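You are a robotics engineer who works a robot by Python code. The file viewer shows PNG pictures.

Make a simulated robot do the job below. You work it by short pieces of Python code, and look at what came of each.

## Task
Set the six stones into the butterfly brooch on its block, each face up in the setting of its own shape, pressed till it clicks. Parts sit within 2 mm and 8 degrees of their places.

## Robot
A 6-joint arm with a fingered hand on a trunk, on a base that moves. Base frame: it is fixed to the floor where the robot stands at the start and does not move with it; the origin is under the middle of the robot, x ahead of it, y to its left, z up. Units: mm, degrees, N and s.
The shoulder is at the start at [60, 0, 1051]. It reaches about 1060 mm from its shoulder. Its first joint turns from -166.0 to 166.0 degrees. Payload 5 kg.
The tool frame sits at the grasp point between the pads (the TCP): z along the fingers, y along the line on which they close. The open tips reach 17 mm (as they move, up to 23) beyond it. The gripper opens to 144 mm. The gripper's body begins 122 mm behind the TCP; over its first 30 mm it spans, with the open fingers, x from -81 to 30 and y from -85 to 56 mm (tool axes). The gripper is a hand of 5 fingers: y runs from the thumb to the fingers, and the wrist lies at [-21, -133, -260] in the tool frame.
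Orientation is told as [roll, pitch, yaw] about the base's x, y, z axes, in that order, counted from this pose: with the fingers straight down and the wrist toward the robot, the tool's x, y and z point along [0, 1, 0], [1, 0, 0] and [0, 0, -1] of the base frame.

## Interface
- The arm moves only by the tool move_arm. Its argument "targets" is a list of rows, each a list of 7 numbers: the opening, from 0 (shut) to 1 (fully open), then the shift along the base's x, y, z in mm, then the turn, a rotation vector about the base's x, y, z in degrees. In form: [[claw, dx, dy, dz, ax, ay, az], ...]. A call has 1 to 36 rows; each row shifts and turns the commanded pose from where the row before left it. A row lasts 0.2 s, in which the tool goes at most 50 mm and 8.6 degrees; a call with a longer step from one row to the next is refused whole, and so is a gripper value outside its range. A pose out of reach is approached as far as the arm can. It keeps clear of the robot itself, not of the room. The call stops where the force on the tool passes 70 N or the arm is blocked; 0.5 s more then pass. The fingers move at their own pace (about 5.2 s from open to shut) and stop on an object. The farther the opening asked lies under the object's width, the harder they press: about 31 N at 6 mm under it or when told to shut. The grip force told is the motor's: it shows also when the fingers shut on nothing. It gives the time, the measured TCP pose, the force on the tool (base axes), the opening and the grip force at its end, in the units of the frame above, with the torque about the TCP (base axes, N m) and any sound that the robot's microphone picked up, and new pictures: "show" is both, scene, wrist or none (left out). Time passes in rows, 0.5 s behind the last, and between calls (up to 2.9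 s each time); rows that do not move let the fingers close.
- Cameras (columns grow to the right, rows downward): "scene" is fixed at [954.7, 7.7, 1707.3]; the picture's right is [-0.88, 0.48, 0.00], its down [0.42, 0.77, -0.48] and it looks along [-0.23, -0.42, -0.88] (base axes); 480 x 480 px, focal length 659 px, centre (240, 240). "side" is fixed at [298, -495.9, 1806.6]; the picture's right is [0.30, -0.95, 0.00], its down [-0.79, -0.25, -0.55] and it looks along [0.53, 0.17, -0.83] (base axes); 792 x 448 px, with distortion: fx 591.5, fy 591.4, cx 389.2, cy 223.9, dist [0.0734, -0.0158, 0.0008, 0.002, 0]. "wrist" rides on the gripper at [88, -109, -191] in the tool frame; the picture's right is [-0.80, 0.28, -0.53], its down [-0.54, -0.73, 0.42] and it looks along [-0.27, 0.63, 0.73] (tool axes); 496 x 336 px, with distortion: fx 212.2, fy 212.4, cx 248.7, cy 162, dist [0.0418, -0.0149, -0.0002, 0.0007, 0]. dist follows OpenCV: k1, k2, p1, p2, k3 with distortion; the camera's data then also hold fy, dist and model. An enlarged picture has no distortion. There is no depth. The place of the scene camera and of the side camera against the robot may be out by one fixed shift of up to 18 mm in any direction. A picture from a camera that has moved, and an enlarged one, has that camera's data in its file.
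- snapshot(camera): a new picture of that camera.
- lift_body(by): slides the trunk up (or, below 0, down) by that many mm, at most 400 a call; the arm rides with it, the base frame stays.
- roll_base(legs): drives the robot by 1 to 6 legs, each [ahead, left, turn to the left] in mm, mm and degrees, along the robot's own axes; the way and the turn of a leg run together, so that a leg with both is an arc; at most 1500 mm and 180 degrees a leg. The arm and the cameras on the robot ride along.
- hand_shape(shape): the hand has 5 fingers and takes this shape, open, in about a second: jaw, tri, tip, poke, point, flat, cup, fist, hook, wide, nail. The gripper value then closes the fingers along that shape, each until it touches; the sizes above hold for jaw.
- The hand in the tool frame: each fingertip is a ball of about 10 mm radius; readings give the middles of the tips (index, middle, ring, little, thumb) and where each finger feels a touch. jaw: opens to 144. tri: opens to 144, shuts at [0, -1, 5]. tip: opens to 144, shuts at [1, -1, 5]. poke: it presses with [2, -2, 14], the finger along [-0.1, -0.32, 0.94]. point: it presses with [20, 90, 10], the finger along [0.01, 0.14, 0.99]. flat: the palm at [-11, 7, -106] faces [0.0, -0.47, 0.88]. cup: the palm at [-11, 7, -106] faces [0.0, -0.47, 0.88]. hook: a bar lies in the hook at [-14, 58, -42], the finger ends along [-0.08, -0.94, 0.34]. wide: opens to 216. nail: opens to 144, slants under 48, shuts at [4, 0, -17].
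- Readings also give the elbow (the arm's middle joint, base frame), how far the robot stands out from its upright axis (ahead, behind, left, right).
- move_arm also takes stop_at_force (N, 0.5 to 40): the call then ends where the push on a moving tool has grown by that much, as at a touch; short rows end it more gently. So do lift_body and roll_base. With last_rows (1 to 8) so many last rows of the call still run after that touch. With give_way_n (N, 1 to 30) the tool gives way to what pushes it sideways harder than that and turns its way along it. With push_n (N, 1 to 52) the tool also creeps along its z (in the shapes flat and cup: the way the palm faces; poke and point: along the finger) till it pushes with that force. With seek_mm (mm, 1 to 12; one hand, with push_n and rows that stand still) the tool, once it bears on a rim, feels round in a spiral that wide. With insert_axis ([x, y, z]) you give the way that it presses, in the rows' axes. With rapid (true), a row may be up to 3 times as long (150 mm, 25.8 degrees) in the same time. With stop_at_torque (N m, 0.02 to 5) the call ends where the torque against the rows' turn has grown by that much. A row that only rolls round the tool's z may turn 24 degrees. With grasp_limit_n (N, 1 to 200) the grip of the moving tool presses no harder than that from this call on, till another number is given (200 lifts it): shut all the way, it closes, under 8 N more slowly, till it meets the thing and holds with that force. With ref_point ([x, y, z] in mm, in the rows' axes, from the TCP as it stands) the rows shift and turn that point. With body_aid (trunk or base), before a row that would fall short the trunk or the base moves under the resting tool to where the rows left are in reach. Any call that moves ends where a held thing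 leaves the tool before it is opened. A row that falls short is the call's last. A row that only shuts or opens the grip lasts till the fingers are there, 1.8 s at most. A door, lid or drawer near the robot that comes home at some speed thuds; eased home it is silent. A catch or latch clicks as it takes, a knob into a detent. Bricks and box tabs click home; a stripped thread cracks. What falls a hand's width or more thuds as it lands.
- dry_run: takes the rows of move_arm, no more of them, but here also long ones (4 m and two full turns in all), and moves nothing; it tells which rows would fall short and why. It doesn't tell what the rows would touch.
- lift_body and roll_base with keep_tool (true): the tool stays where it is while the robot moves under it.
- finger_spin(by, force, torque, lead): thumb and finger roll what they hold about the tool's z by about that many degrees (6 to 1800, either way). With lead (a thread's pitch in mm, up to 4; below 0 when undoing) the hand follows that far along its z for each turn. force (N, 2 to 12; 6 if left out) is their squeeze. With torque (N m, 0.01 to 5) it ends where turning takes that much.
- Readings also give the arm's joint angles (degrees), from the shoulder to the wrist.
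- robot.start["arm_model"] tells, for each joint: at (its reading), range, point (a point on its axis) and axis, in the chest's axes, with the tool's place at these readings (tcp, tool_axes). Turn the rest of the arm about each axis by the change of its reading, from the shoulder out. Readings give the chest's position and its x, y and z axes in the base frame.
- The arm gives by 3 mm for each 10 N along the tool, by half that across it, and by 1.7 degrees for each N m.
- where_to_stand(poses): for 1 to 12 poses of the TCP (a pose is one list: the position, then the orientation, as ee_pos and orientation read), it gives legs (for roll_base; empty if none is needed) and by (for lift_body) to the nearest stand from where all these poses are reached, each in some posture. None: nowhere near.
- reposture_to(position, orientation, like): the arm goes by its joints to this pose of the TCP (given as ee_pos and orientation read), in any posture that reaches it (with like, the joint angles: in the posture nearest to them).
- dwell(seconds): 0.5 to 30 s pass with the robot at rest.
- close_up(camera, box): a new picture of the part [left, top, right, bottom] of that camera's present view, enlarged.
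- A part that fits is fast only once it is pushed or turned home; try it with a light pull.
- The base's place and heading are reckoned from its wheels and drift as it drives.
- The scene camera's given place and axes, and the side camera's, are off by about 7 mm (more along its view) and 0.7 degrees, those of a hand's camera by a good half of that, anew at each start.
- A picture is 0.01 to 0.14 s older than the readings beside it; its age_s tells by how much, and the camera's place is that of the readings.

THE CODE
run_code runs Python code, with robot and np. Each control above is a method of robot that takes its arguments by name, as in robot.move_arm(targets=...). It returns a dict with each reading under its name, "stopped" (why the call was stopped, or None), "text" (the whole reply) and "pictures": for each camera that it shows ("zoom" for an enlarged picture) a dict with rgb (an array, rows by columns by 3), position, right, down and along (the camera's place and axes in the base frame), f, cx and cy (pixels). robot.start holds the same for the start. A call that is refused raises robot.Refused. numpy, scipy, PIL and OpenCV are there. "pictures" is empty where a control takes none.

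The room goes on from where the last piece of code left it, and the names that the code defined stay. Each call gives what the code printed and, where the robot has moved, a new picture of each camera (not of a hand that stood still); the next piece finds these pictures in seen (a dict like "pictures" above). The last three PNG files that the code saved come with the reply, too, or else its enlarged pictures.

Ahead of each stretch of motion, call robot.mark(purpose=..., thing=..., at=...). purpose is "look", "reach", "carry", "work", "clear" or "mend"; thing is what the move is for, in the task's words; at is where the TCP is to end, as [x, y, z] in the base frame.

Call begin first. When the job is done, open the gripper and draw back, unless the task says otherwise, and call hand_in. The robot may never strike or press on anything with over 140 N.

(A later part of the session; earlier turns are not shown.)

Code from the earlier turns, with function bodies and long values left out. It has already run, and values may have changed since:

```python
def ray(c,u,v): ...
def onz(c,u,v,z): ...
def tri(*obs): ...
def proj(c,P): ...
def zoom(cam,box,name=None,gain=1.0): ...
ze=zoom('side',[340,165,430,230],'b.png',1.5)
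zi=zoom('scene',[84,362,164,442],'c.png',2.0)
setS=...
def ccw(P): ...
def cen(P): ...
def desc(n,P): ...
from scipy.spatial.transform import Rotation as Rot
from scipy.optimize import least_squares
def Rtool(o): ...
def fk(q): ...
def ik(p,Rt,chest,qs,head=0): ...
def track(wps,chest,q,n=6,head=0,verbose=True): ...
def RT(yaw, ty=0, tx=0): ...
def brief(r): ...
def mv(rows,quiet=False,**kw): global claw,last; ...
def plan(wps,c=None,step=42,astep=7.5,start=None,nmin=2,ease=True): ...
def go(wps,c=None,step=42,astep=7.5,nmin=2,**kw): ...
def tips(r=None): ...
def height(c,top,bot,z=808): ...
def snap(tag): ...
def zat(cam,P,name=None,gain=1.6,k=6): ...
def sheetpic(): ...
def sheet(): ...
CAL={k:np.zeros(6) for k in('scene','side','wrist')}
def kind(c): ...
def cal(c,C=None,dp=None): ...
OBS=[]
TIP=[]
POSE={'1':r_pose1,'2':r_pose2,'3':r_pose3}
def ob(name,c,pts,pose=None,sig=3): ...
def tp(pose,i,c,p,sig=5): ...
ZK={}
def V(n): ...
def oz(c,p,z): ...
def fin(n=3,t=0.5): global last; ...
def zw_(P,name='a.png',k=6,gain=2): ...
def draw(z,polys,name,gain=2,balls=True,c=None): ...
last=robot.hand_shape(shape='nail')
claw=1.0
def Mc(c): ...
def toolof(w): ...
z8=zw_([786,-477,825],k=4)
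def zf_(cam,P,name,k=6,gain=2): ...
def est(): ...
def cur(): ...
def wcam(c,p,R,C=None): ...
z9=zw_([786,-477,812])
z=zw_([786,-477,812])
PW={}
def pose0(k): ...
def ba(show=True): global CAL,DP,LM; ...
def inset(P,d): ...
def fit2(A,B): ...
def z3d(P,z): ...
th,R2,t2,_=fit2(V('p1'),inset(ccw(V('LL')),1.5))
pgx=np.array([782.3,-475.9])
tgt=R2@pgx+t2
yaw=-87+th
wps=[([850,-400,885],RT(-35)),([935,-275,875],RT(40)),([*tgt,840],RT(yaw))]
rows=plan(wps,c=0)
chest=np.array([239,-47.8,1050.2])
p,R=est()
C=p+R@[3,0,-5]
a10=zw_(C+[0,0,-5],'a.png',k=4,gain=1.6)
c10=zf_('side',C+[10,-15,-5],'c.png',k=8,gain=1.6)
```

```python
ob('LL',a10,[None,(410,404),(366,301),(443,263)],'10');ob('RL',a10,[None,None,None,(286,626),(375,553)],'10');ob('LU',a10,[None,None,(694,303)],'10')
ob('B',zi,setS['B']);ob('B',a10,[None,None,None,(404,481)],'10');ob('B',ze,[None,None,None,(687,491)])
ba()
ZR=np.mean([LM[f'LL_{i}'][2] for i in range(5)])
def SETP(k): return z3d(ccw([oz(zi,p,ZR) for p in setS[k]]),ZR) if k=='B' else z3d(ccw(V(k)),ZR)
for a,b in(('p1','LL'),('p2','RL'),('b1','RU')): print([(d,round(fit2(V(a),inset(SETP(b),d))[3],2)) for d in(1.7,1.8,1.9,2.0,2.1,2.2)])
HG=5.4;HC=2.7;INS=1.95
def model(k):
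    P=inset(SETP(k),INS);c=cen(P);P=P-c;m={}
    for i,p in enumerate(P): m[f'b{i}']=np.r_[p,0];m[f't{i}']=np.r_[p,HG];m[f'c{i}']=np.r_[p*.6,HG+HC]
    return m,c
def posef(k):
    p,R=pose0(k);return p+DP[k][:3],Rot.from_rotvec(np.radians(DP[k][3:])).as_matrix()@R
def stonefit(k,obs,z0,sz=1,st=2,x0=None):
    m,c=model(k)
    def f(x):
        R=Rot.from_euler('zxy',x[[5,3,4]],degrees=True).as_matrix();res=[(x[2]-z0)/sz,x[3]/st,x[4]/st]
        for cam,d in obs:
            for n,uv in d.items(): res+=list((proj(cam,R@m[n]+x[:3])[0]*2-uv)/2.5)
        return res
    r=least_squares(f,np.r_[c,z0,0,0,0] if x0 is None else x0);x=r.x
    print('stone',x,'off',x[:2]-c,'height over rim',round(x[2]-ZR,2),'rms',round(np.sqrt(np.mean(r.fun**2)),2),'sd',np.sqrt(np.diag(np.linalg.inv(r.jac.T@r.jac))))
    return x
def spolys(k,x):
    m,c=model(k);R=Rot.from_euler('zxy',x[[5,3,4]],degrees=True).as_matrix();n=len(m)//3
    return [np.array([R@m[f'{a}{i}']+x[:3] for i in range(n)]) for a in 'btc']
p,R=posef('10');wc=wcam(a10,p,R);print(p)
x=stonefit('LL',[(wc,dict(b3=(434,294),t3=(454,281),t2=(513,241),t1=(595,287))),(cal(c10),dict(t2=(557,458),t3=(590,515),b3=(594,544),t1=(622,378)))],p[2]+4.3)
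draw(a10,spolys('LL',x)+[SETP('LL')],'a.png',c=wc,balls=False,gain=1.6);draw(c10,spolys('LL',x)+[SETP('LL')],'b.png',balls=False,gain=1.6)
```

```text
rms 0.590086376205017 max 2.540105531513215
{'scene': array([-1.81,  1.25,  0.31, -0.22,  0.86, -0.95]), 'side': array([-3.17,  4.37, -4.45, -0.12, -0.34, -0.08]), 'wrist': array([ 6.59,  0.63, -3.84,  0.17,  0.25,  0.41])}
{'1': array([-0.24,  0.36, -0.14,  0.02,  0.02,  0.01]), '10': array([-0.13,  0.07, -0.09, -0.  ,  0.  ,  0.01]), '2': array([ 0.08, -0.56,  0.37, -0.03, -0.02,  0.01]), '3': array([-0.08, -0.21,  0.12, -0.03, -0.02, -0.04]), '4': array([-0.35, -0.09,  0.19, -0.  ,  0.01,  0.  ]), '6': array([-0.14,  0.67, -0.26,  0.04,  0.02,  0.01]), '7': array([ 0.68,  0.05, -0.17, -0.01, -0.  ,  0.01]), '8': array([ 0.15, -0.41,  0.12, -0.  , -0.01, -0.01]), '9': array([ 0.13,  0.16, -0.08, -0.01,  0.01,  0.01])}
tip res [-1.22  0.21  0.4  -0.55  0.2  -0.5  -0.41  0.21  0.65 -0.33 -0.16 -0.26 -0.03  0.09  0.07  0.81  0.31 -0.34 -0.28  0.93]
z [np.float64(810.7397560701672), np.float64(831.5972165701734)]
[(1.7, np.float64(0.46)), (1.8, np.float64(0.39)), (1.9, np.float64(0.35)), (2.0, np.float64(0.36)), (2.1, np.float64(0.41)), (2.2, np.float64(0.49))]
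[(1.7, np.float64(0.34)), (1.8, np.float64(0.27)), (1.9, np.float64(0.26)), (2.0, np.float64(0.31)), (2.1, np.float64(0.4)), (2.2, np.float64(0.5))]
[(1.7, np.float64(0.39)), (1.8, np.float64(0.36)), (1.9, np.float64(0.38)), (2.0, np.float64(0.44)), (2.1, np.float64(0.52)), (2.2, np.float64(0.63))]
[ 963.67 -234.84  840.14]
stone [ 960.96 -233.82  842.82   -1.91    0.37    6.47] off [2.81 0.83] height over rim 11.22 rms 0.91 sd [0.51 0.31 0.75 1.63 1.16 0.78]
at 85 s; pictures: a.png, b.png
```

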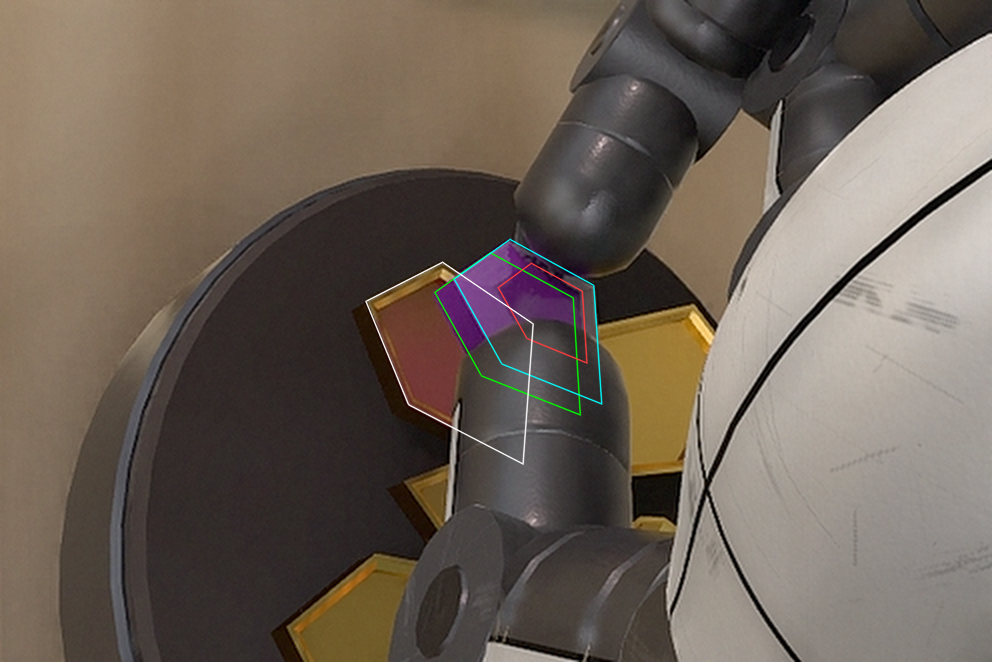

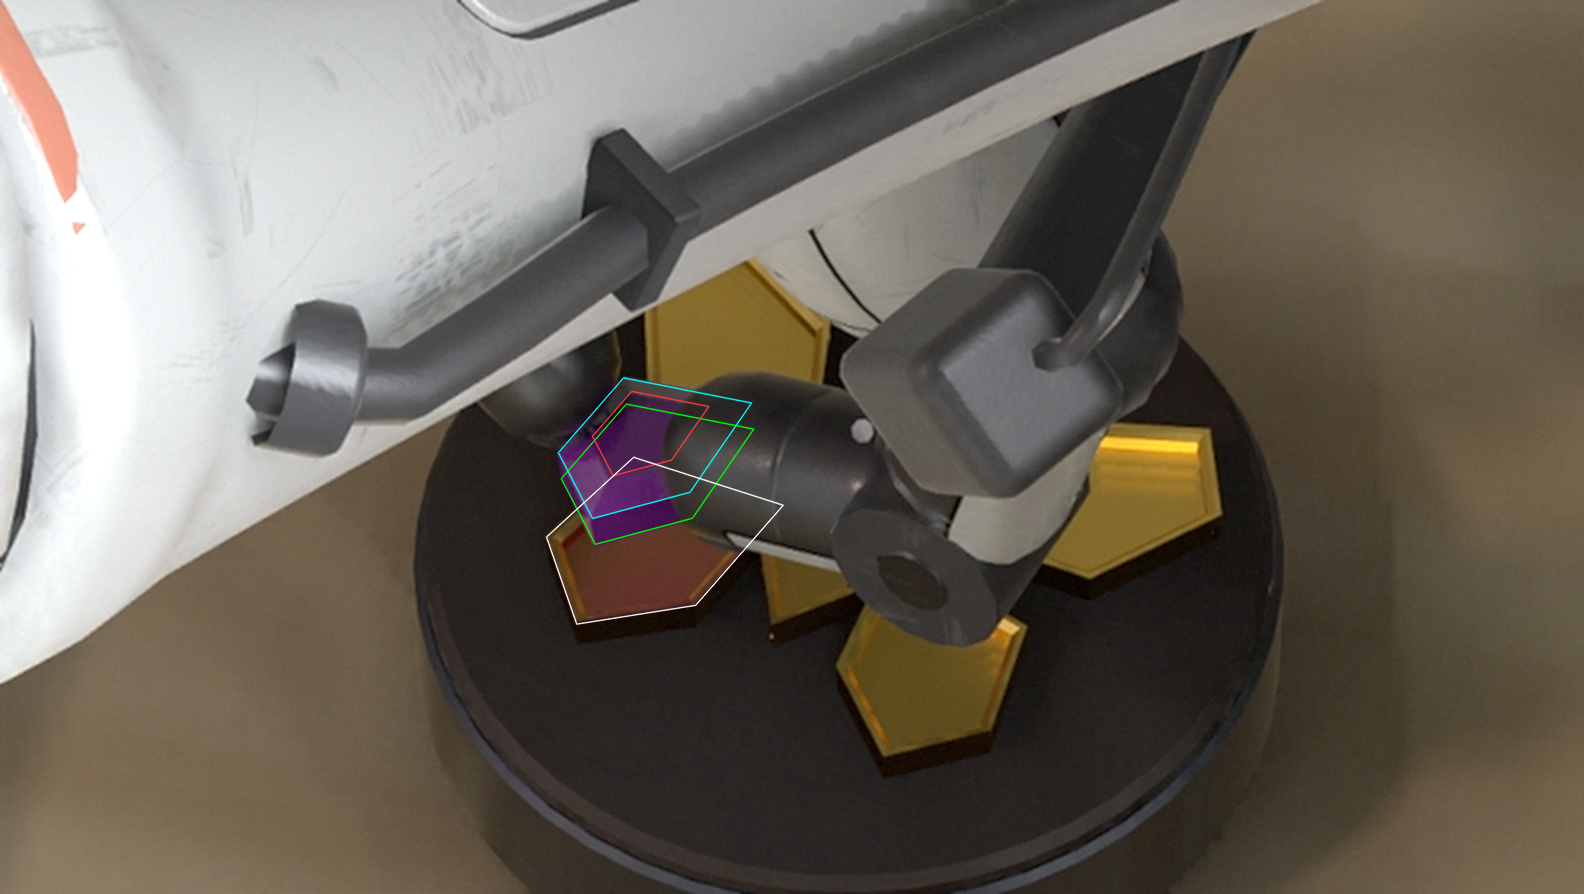

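```python
INS=1.9
def correct(k,x,h,p,n=4,tilt=False,**kw):
    m,c=model(k);rv=np.array([-x[3]*tilt,-x[4]*tilt,-x[5]]);Rr=Rot.from_rotvec(np.radians(rv)).as_matrix()
    d=np.r_[c,ZR+h]+Rr@(p-x[:3])-p;print('d',d,rv)
    w=np.array([1.]*(n-1)+[.5]);w/=w.sum()
    return mv([[claw,*(d*a),*(rv*a)] for a in w],**kw)
correct('LL',x,2.2,p,stop_at_force=3)
POSE['11']=last;p,R=est();C=p+R@[3,0,-5]
a11=zw_(C+[-3,-5,-2],'a.png',k=6,gain=1.8);c11=zf_('side',C+[0,-5,-2],'c.png',k=12,gain=1.8)
```

```text
d [-2.95 -1.13 -9.02] [ 0.   -0.   -6.47]
{'stopped': None, 'ee_pos': [960.2, -235.6, 829.7], 'orientation': [-0.2, 0.4, 64.5], 'wrist_force': [0.5, 1.2, -0.1], 'gripper_width': 9.2, 'gripper_force': 4.6, 'joint angles': [27.2, 54.0, 0.0, 60.6, 14.8, 84.4, -131.0]} tips [4.1, 14.8, -15.8] [3.4, -17.6, -17.1]
   > touch: [[-1.8, 8.2, -6.9], -, -, -, [-1.7, -8.1, -7.2]]
at 86 s; pictures: scene, wrist, side, a.png, c.png
```

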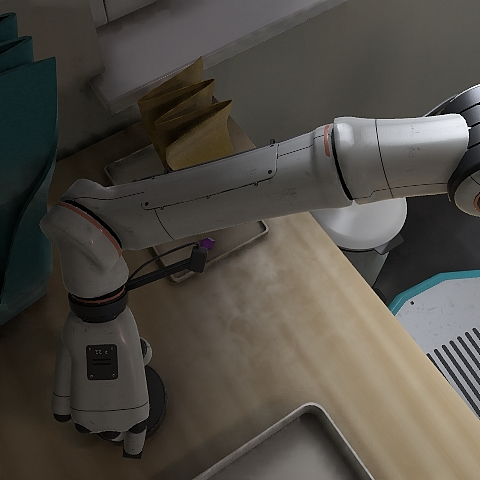

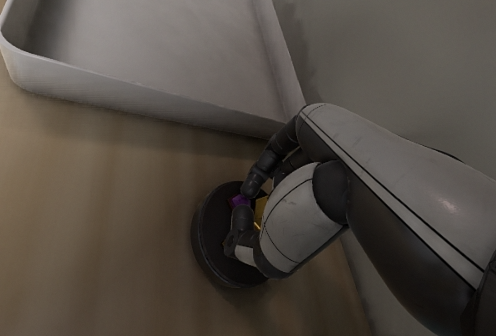

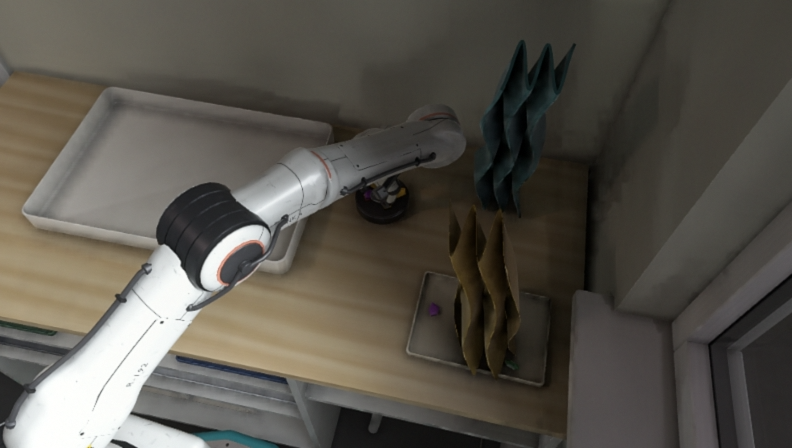

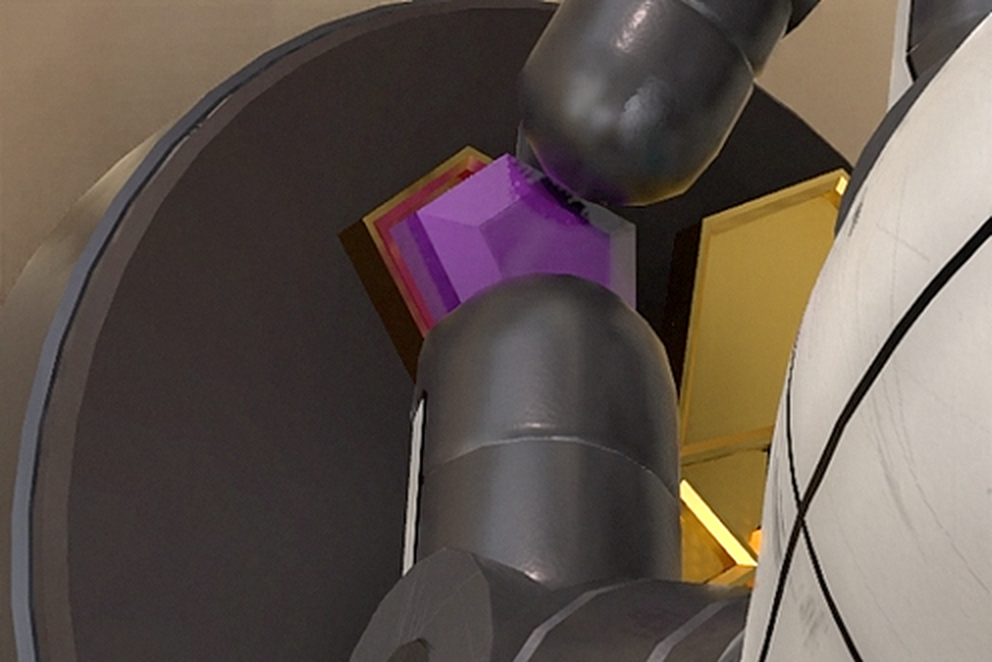

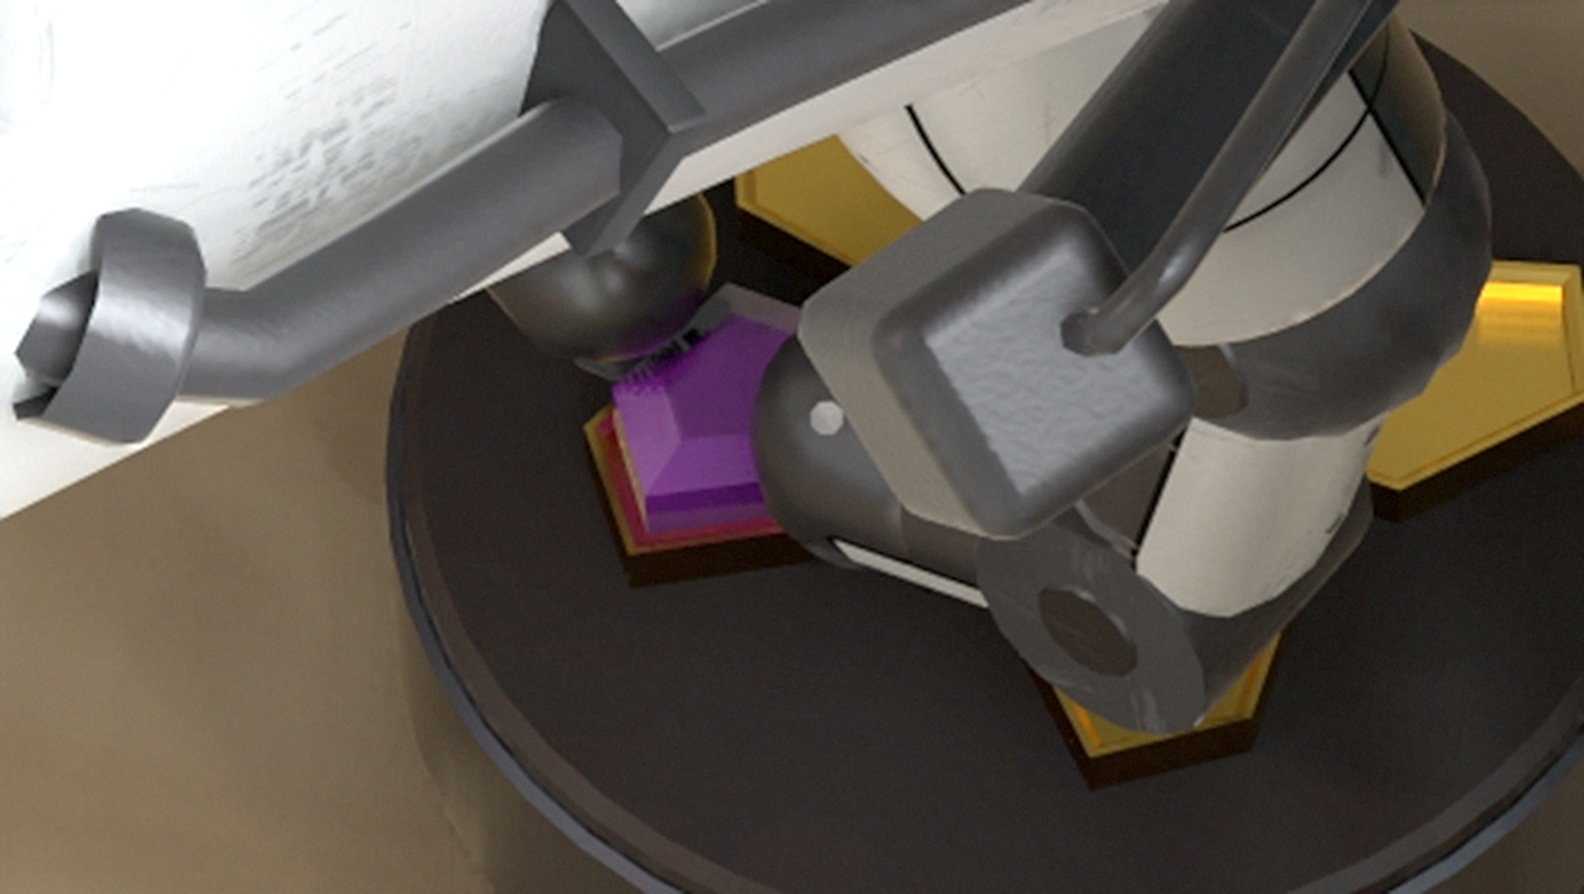

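```python
def locate(z,d,p0=None,sp=.7):
    p,R=est();p=p if p0 is None else np.array(p0)
    def T(x): return p+x[:3],Rot.from_rotvec(np.radians(x[3:])).as_matrix()@R
    def f(x):
        c=wcam(z,*T(x))
        return np.r_[x[:3]/sp,x[3:]/.12,np.concatenate([(proj(c,LM[n])[0]*2-uv)/2.5 for n,uv in d.items()])]
    r=least_squares(f,np.zeros(6));print('tool',T(r.x)[0],'shift',r.x,'res',r.fun[6:]*2.5)
    return T(r.x)
p10=posef('10')[0]
p,R=locate(a11,dict(LL_3=(468,145),LL_2=(363,218),LU_1=(702,219),LU_2=(841,167)),p0=p10+[-2.95,-1.13,-9.02],sp=.5);wc=wcam(a11,p,R)
x=stonefit('LL',[(wc,dict(b3=(389,230),t3=(416,210),t2=(507,152),t1=(635,223))),(cal(c11),dict(t2=(612,387),t3=(644,492),b3=(648,533),t1=(727,282)))],p[2]+2.9,sz=.7)
draw(a11,spolys('LL',x)+[SETP('LL')],'a.png',c=wc,balls=False,gain=1.6);draw(c11,spolys('LL',x)+[SETP('LL')],'b.png',balls=False,gain=1.6)
```

```text
tool [ 960.63 -236.46  830.92] shift [-0.09 -0.49 -0.2  -0.   -0.01  0.01] res [ 0.55  0.91 -1.24  1.1   0.38 -1.61  0.08  0.75]
stone [ 957.49 -235.59  833.84   -0.8    -1.61   -1.44] off [-0.67 -0.93] height over rim 2.25 rms 0.59 sd [0.42 0.22 0.6  1.42 0.92 0.56]
at 86 s; pictures: a.png, b.png
```

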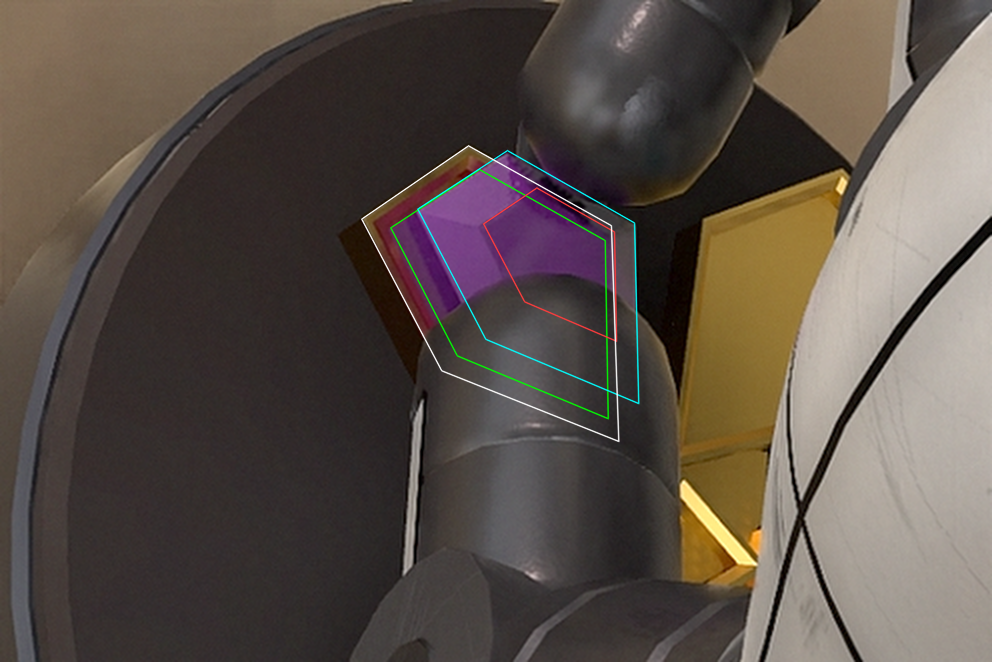

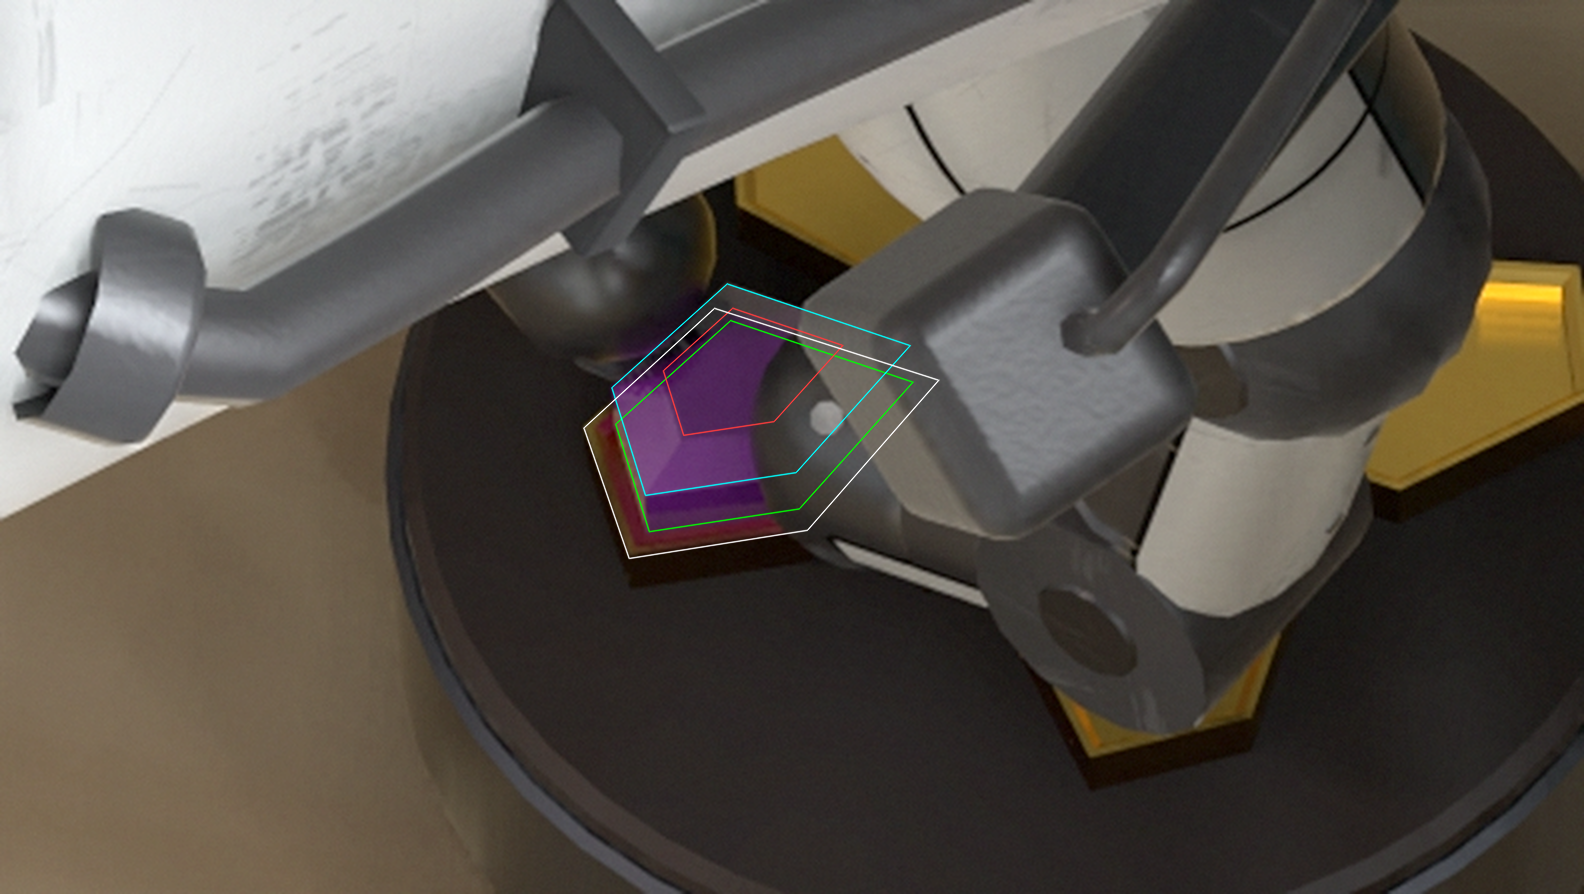

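```python
mv([[0,.6,.8,-1,0,0,1.2]]+[[0,0,0,-.7,0,0,0]]*9,stop_at_force=3)
fin(1);print(last.get('touch'))
p,R=est();C=p+R@[3,0,-5];print(p)
a12=zw_(C+[-3,-5,-2],'a.png',k=6,gain=1.8);c12=zf_('side',C+[0,-5,-2],'c.png',k=12,gain=1.8)
```

```text
{'stopped': "stopped in row 7: the force on the tool changed by as much as was asked; the commanded pose now lies on the row's line, as far along as the tool got", 'ee_pos': [960.6, -235.8, 826.9], 'orientation': [-0.2, 0.3, 65.5], 'wrist_force': [-1.4, -0.8, 0.0], 'gripper_width': 9.5, 'gripper_force': 5.0, 'joint angles': [27.1, 54.6, 0.0, 59.8, 14.3, 85.2, -131.9]} tips [4.1, 14.8, -15.8] [3.4, -18.2, -16.4]
   > touch: [[1.4, 7.6, -6.4], -, -, -, [-2.3, -9.9, -7.1]]
   > heard: snap
   > stopped in row 7: the force on the tool changed by as much as was asked; the commanded pose now lies on the row's line, as far along as the tool got
88.2 [[4.9, 13.6, -14.9], [-12.4, -3.8, -80.6], [-35.6, -6.3, -90.2], [-52.3, -8.6, -98.2], [3.4, -18.2, -16.4]] 9.0 5.3 [-0.23, -0.86, 0.21]
[[3.1, 8.4, -6.3], None, None, None, [-1.3, -10.2, -6.5]]
[ 961.55 -236.18  827.63]
at 88 s; pictures: scene, wrist, side, a.png, c.png
```

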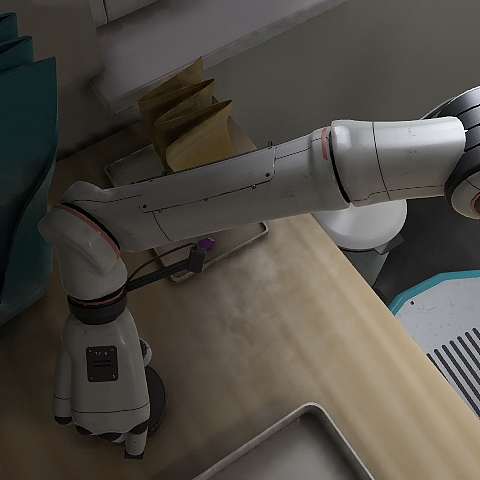

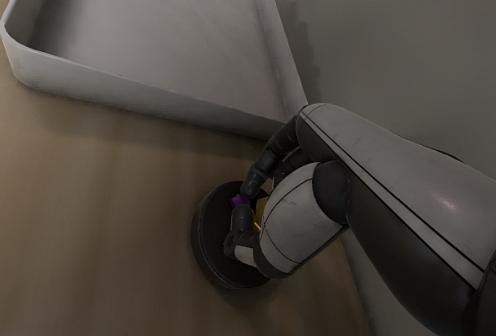

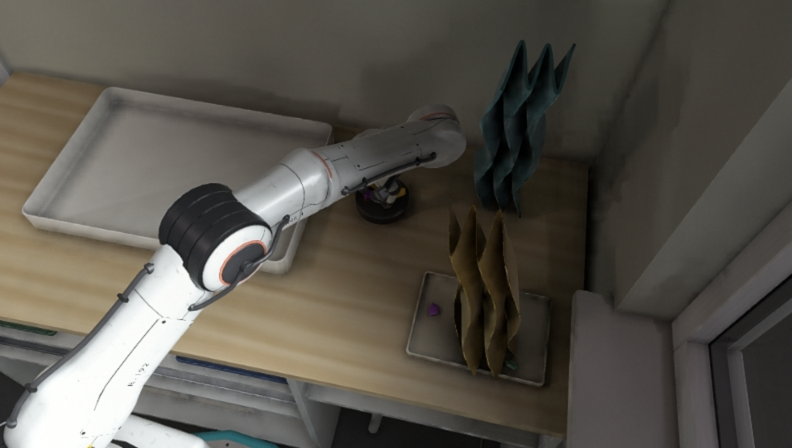

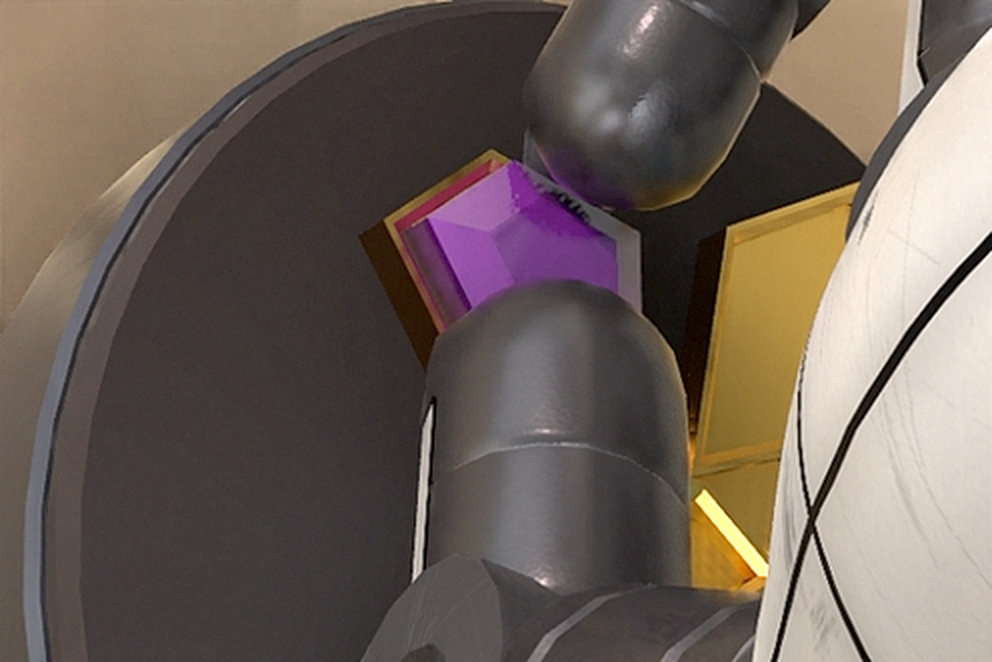

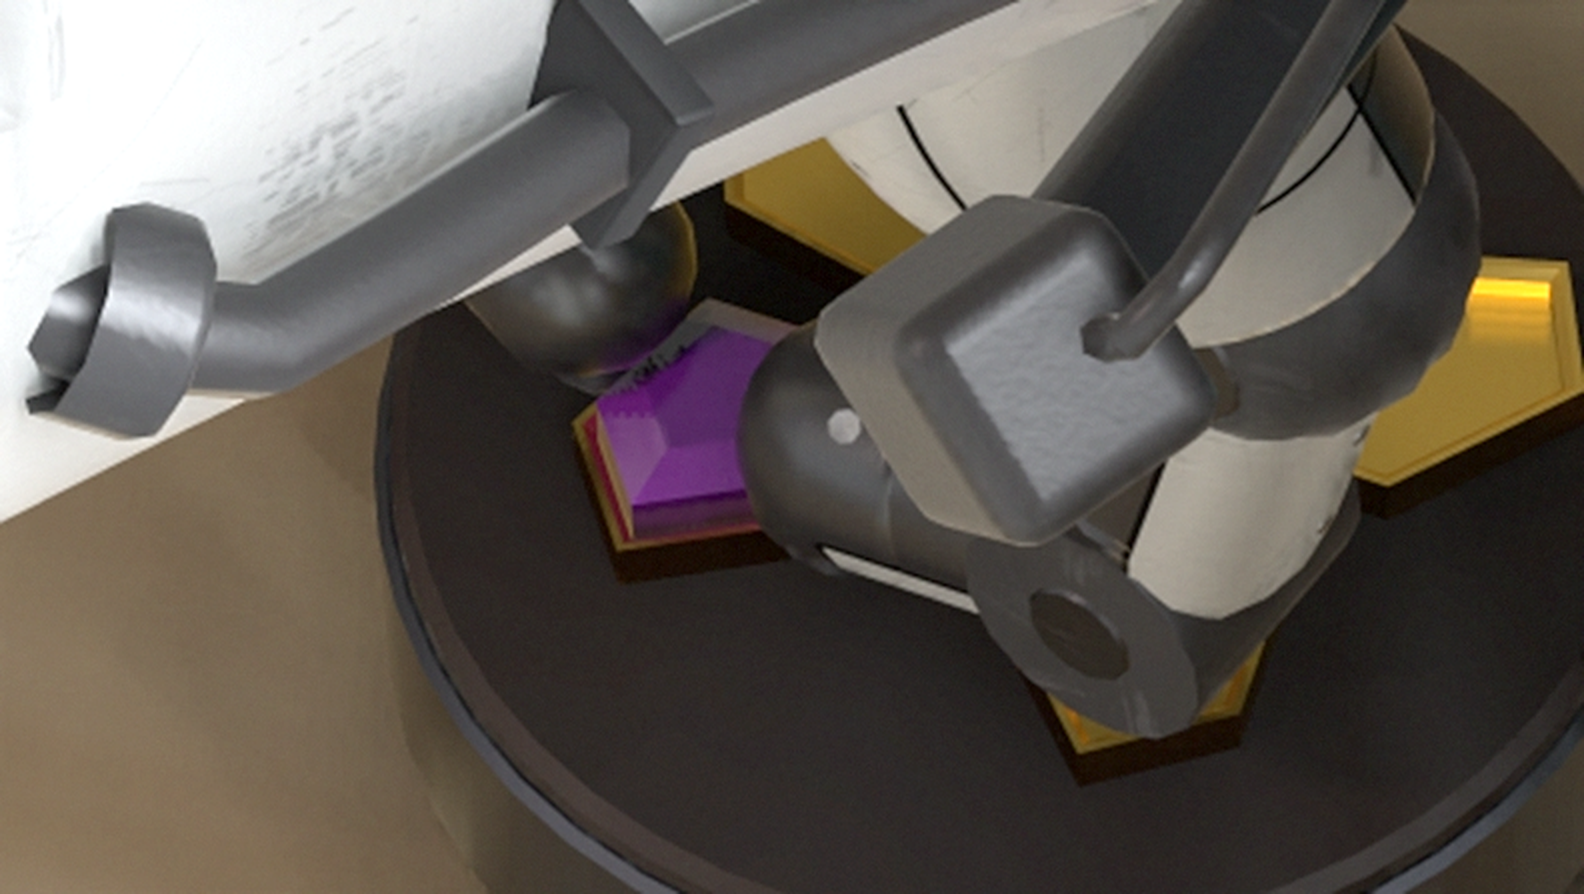

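```python
robot.mark(purpose='work',thing='purple stone (left lower wing)',at=[961,-236,825])
mv([[0,0,0,-.7,0,0,0]]*5+[[0]*7]*2,stop_at_force=10)
print(est()[0])
c13=zf_('side',C+[0,-5,-2],'b.png',k=12,gain=1.8)
mv([[0,0,0,1,0,0,0]]*5+[[0]*7]*2)
print(est()[0])
c14=zf_('side',C+[0,-5,-2],'c.png',k=12,gain=1.8)
```

```text
{'stopped': None, 'ee_pos': [961.0, -235.7, 826.7], 'orientation': [-0.2, 0.1, 65.4], 'wrist_force': [-0.9, 0.3, 5.5], 'gripper_width': 9.6, 'gripper_force': 6.0, 'joint angles': [27.1, 54.8, 0.0, 59.7, 14.4, 85.3, -131.9]} tips [5.7, 14.5, -15.4] [3.3, -17.8, -17.6]
   > mean force: [-0.7, 0.95, 5.79]
   > touch: [[4.0, 8.6, -7.1], -, -, -, [-1.5, -10.2, -6.8]]
[ 961.88 -235.23  827.23]
{'stopped': None, 'ee_pos': [960.9, -235.7, 827.4], 'orientation': [-0.2, 0.2, 65.5], 'wrist_force': [-0.1, 0.4, -0.6], 'gripper_width': 8.9, 'gripper_force': 5.1, 'joint angles': [27.1, 54.6, 0.0, 59.8, 14.3, 85.3, -131.9]} tips [4.9, 14.0, -14.8] [3.3, -17.8, -17.6]
   > mean force: [0.03, 0.08, -1.17]
   > touch: [[2.3, 8.4, -6.3], -, -, -, [-1.7, -10.0, -6.7]]
[ 961.45 -235.11  827.84]
at 91 s; pictures: scene, wrist, side, b.png, c.png
```

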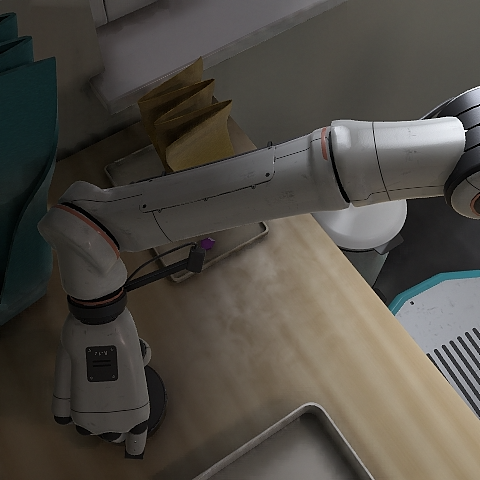

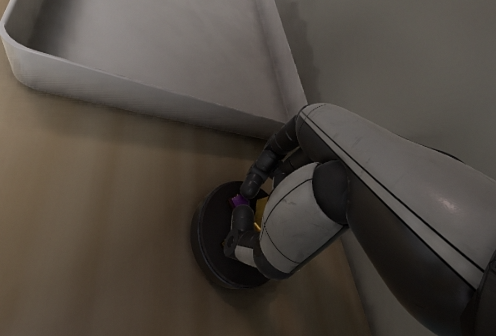

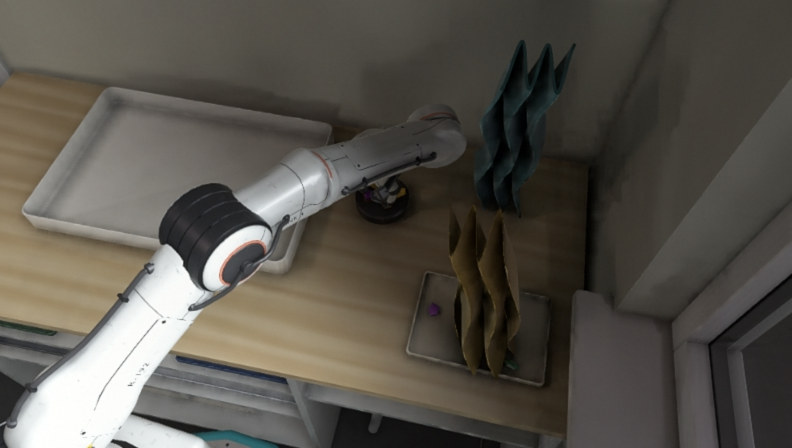

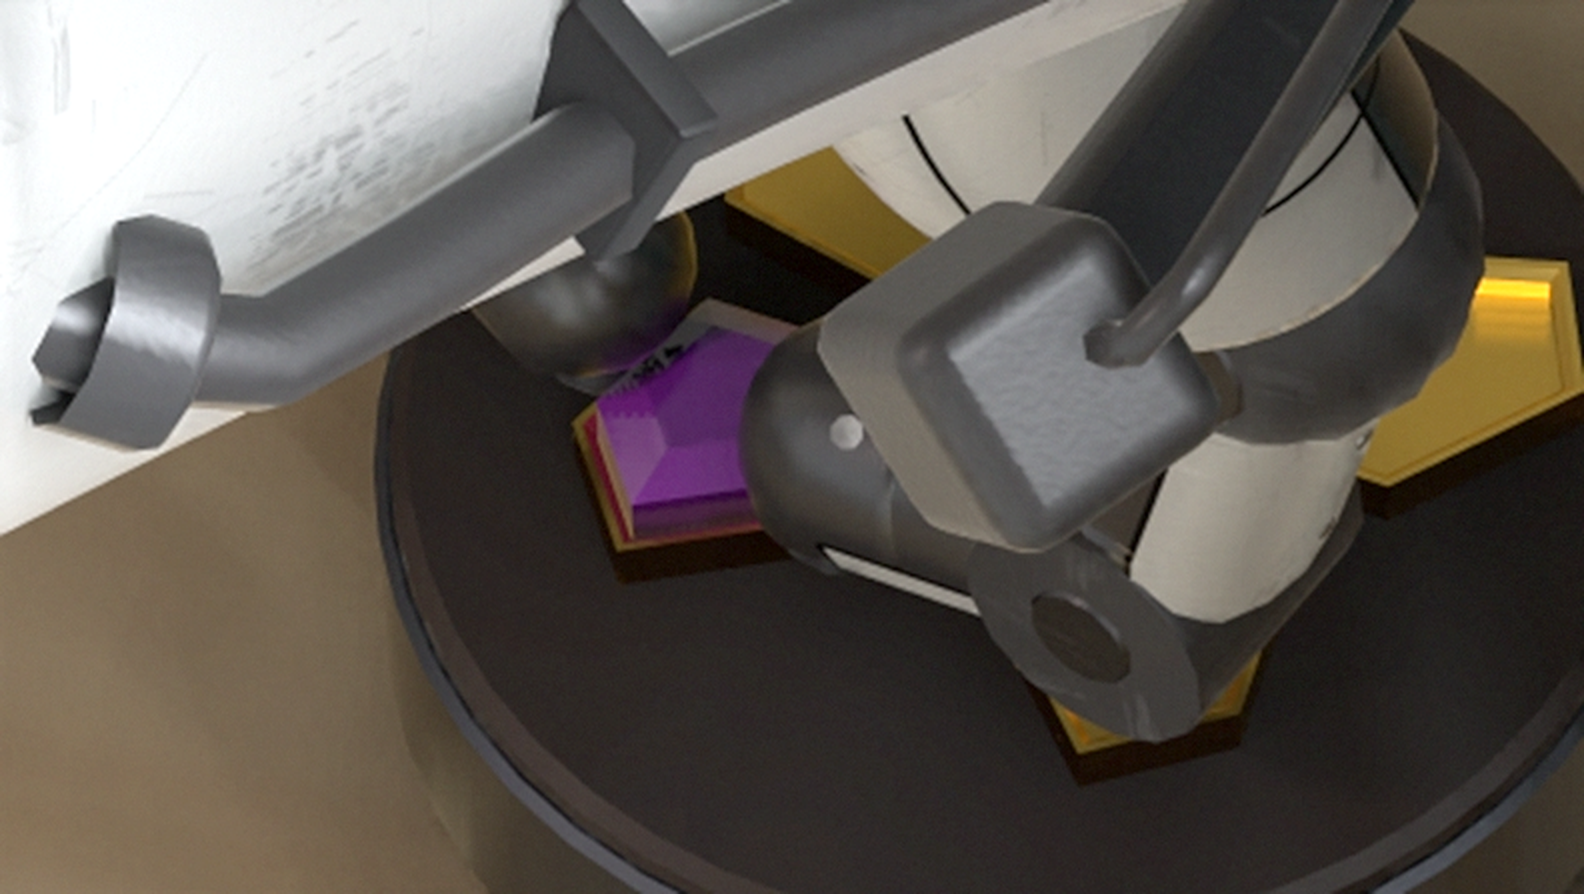

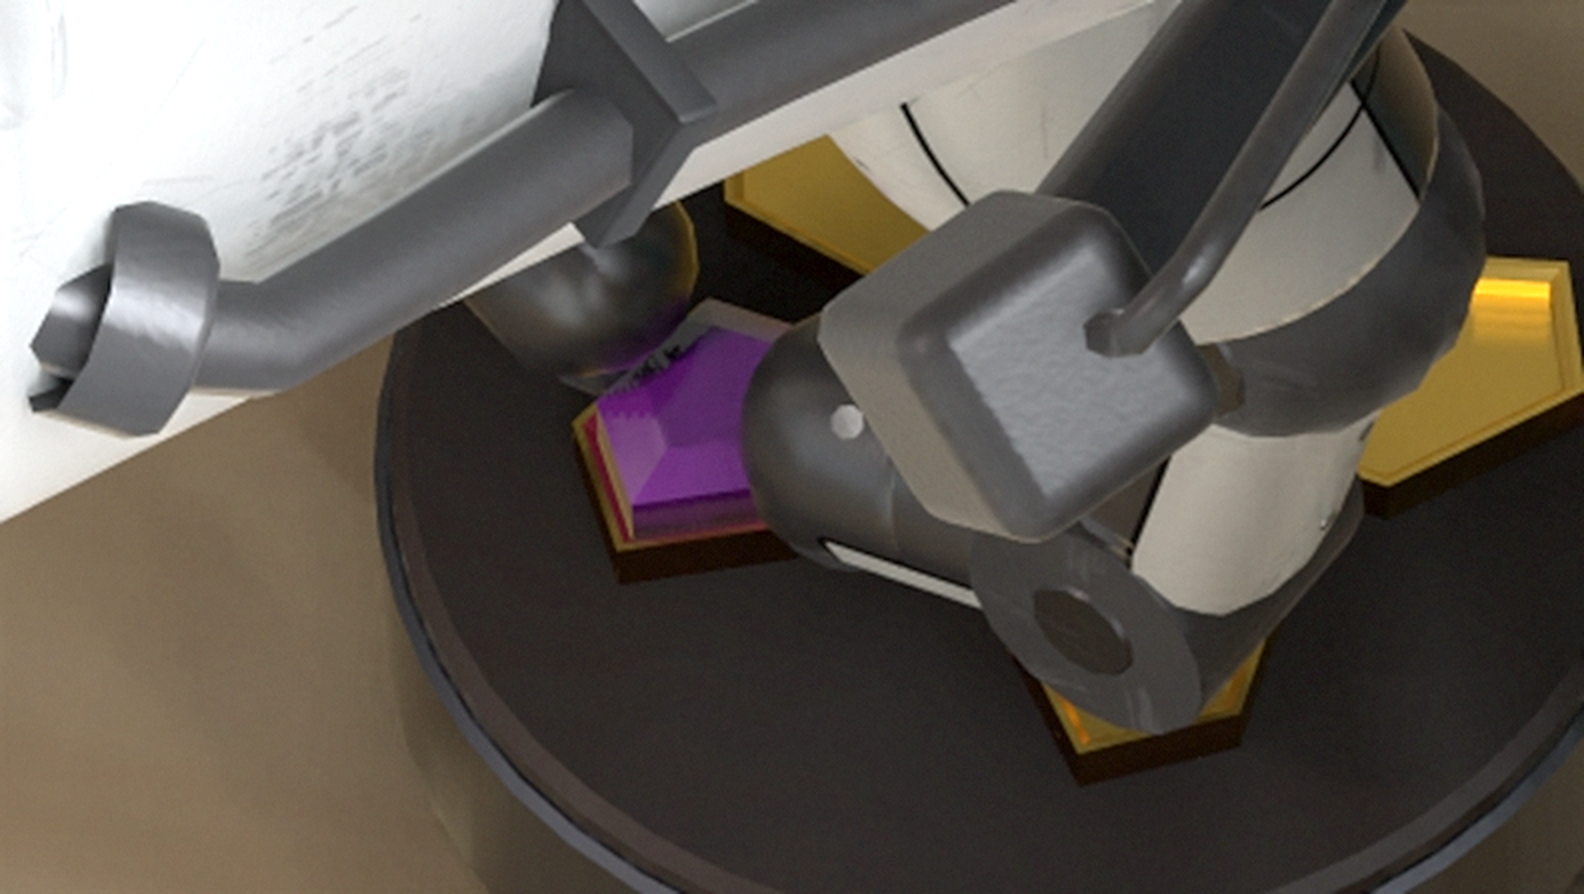

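```python
Hc=LM['H_0'][:2];ang=np.radians(np.arange(12)*30)
POLY={k:inset(SETP(k),INS) for k in('LL','RL','LU','RU','B')};POLY['H']=Hc+5.9*np.c_[np.cos(ang),np.sin(ang)]
def topz(P,XY):
    c=cen(P);E=np.roll(P,-1,0)-P;N=np.c_[E[:,1],-E[:,0]];b=(N*(P-c)).sum(1);g=((XY-c)@N.T/b).max(1)
    return np.where(g>1,-9,HG+HC*np.clip((1-g)/.4,0,1))
def fingerpts(th):
    r,d0,h0,sl,L,w=(10.6,7.7,11.8,17,30,6.4) if th else (9.3,7,9.8,21,24,5.6)
    pts=[]
    for d in np.arange(0,13,1.):
        for a in np.linspace(-w,w,9): pts.append((d,a,d*np.tan(np.radians(sl))))
    for t in np.arange(0,L,2.):
        for a in np.arange(-9,9.1,1.5):
            for e in(np.arange(-9,6,1.5) if t==0 else [3.]):
                if a*a+e*e<r*r: pts.append((d0+t+e,a,h0+t*np.tan(np.radians(sl))-np.sqrt(r*r-a*a-e*e)))
    return np.array(pts)
FP=[fingerpts(0),fingerpts(1)]
def need(k,psi,off,P=None,others=None):
    P=POLY[k] if P is None else P;c=cen(P);y=np.array([np.cos(np.radians(psi)),np.sin(np.radians(psi))]);x=np.array([-y[1],y[0]]);out={}
    for sgn,F in((1,FP[0]),(-1,FP[1])):
        e=((P-c)@y*sgn).max();XY=c+np.outer(sgn*(e+F[:,0]),y)+np.outer(off+F[:,1],x)
        for o,Q in (others or POLY).items():
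            if o!=k:
                v=(topz(Q,XY)-F[:,2]).max()
                if v>0.5: out[o]=max(out.get(o,0),round(float(v),1))
    return out
for k,psis,offs in(('RL',[-90,-94],[0,-2]),('B',[79,-101],[-4,-2,0,2,4]),('H',[-11,10,30,50,79,-30,-50,-70,-101],[0]),('RU',[-128,-124,52,-6,13],[-3,0,3]),('LU',[102,106,-74,-16,-34],[-3,0,3])):
    for ps_ in psis:
        print(k,ps_,[(o,need(k,ps_,o)) for o in offs])
for k in POLY:
    if k!='H': desc(k,POLY[k]);print(POLY[k].T)
```

```text
RL -90 [(0, {'LL': 1.1, 'B': 4.2}), (-2, {'B': 3.0})]
RL -94 [(0, {'LL': 1.5, 'B': 4.7}), (-2, {'LL': 1.1, 'B': 3.6})]
B 79 [(-4, {'LL': 1.9, 'LU': 3.8, 'RL': 3.9, 'RU': 4.0}), (-2, {'LL': 3.9, 'LU': 1.8, 'RL': 4.7, 'RU': 1.6}), (0, {'LL': 5.0, 'RL': 5.3}), (2, {'LL': 6.0, 'RL': 5.8}), (4, {'LL': 6.7, 'RL': 6.4})]
B -101 [(-4, {'RL': 7.0, 'LL': 6.4}), (-2, {'RL': 6.3, 'LL': 5.8}), (0, {'RL': 5.3, 'LL': 5.3}), (2, {'RL': 4.1, 'RU': 1.6, 'LL': 4.5, 'LU': 3.6}), (4, {'RL': 2.7, 'RU': 3.5, 'LL': 3.7, 'LU': 4.0})]
H -11 [(0, {'B': 6.3})]
H 10 [(0, {'RL': 0.6, 'RU': 2.3, 'B': 5.0})]
H 30 [(0, {'RU': 4.1, 'B': 1.0})]
H 50 [(0, {'RU': 5.2})]
H 79 [(0, {'LU': 4.8, 'RU': 5.0})]
H -30 [(0, {'LL': 0.5, 'LU': 2.5, 'B': 4.8})]
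H -50 [(0, {'LU': 4.1, 'B': 1.2})]
H -70 [(0, {'LU': 5.2})]
H -101 [(0, {'RU': 4.9, 'LU': 5.0})]
RU -128 [(-3, {'H': 5.4}), (0, {'H': 4.4}), (3, {'H': 2.1})]
RU -124 [(-3, {'H': 5.7}), (0, {'H': 4.8}), (3, {'H': 3.3})]
RU 52 [(-3, {'H': 1.3}), (0, {'H': 4.2}), (3, {'H': 5.8})]
RU -6 [(-3, {'RL': 2.3}), (0, {'RL': 3.7}), (3, {'RL': 4.5})]
RU 13 [(-3, {}), (0, {}), (3, {'RL': 2.4})]
LU 102 [(-3, {'H': 3.5}), (0, {'H': 5.0}), (3, {'H': 5.7})]
LU 106 [(-3, {'H': 2.7}), (0, {'H': 4.6}), (3, {'H': 5.5})]
LU -74 [(-3, {'H': 5.8}), (0, {'H': 4.3}), (3, {'H': 2.2})]
LU -16 [(-3, {'LL': 4.5}), (0, {'LL': 3.5}), (3, {'LL': 1.8})]
LU -34 [(-3, {'LL': 2.2}), (0, {}), (3, {})]
LL cen [ 958.15 -234.66] len [17.07 14.33 11.58 12.88 16.06] dir [  86.06  157.11 -145.27  -61.29  -17.03]
[[ 966.97  968.14  954.94  945.42  951.61]
 [-246.35 -229.33 -223.76 -230.36 -241.65]]
RL cen [ 951.04 -274.08] len [16.28 12.86 11.5  14.53 17.25] dir [ 177.23 -138.85  -54.88    2.03   73.81]
[[ 963.44  947.18  937.5   944.11  958.63]
 [-266.07 -265.28 -273.74 -283.15 -282.63]]
LU cen [ 991.58 -234.8 ] len [20.43 17.57 10.91 17.58 21.06] dir [  12.24   55.97  135.82 -159.47 -105.17]
[[ 977.14  997.11 1006.94  999.12  982.66]
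 [-248.1  -243.77 -229.21 -221.61 -227.77]]
RU cen [ 982.33 -285.73] len [20.84 17.53 11.04 17.37 20.42] dir [-95.55 -40.96  23.81 103.48 147.78]
[[ 973.46  971.44  984.68  994.78  990.73]
 [-268.4  -289.14 -300.64 -296.18 -279.29]]
B cen [ 967.08 -256.68] len [ 8.12 13.75  8.69  8.51 14.07  8.22] dir [ 134.63  169.54 -154.49  -45.37   -9.74   28.32]
[[ 980.57  974.86  961.33  953.49  959.46  973.33]
 [-258.87 -253.09 -250.59 -254.33 -260.39 -262.77]]
at 91 s; pictures: none, as the robot has not moved
```

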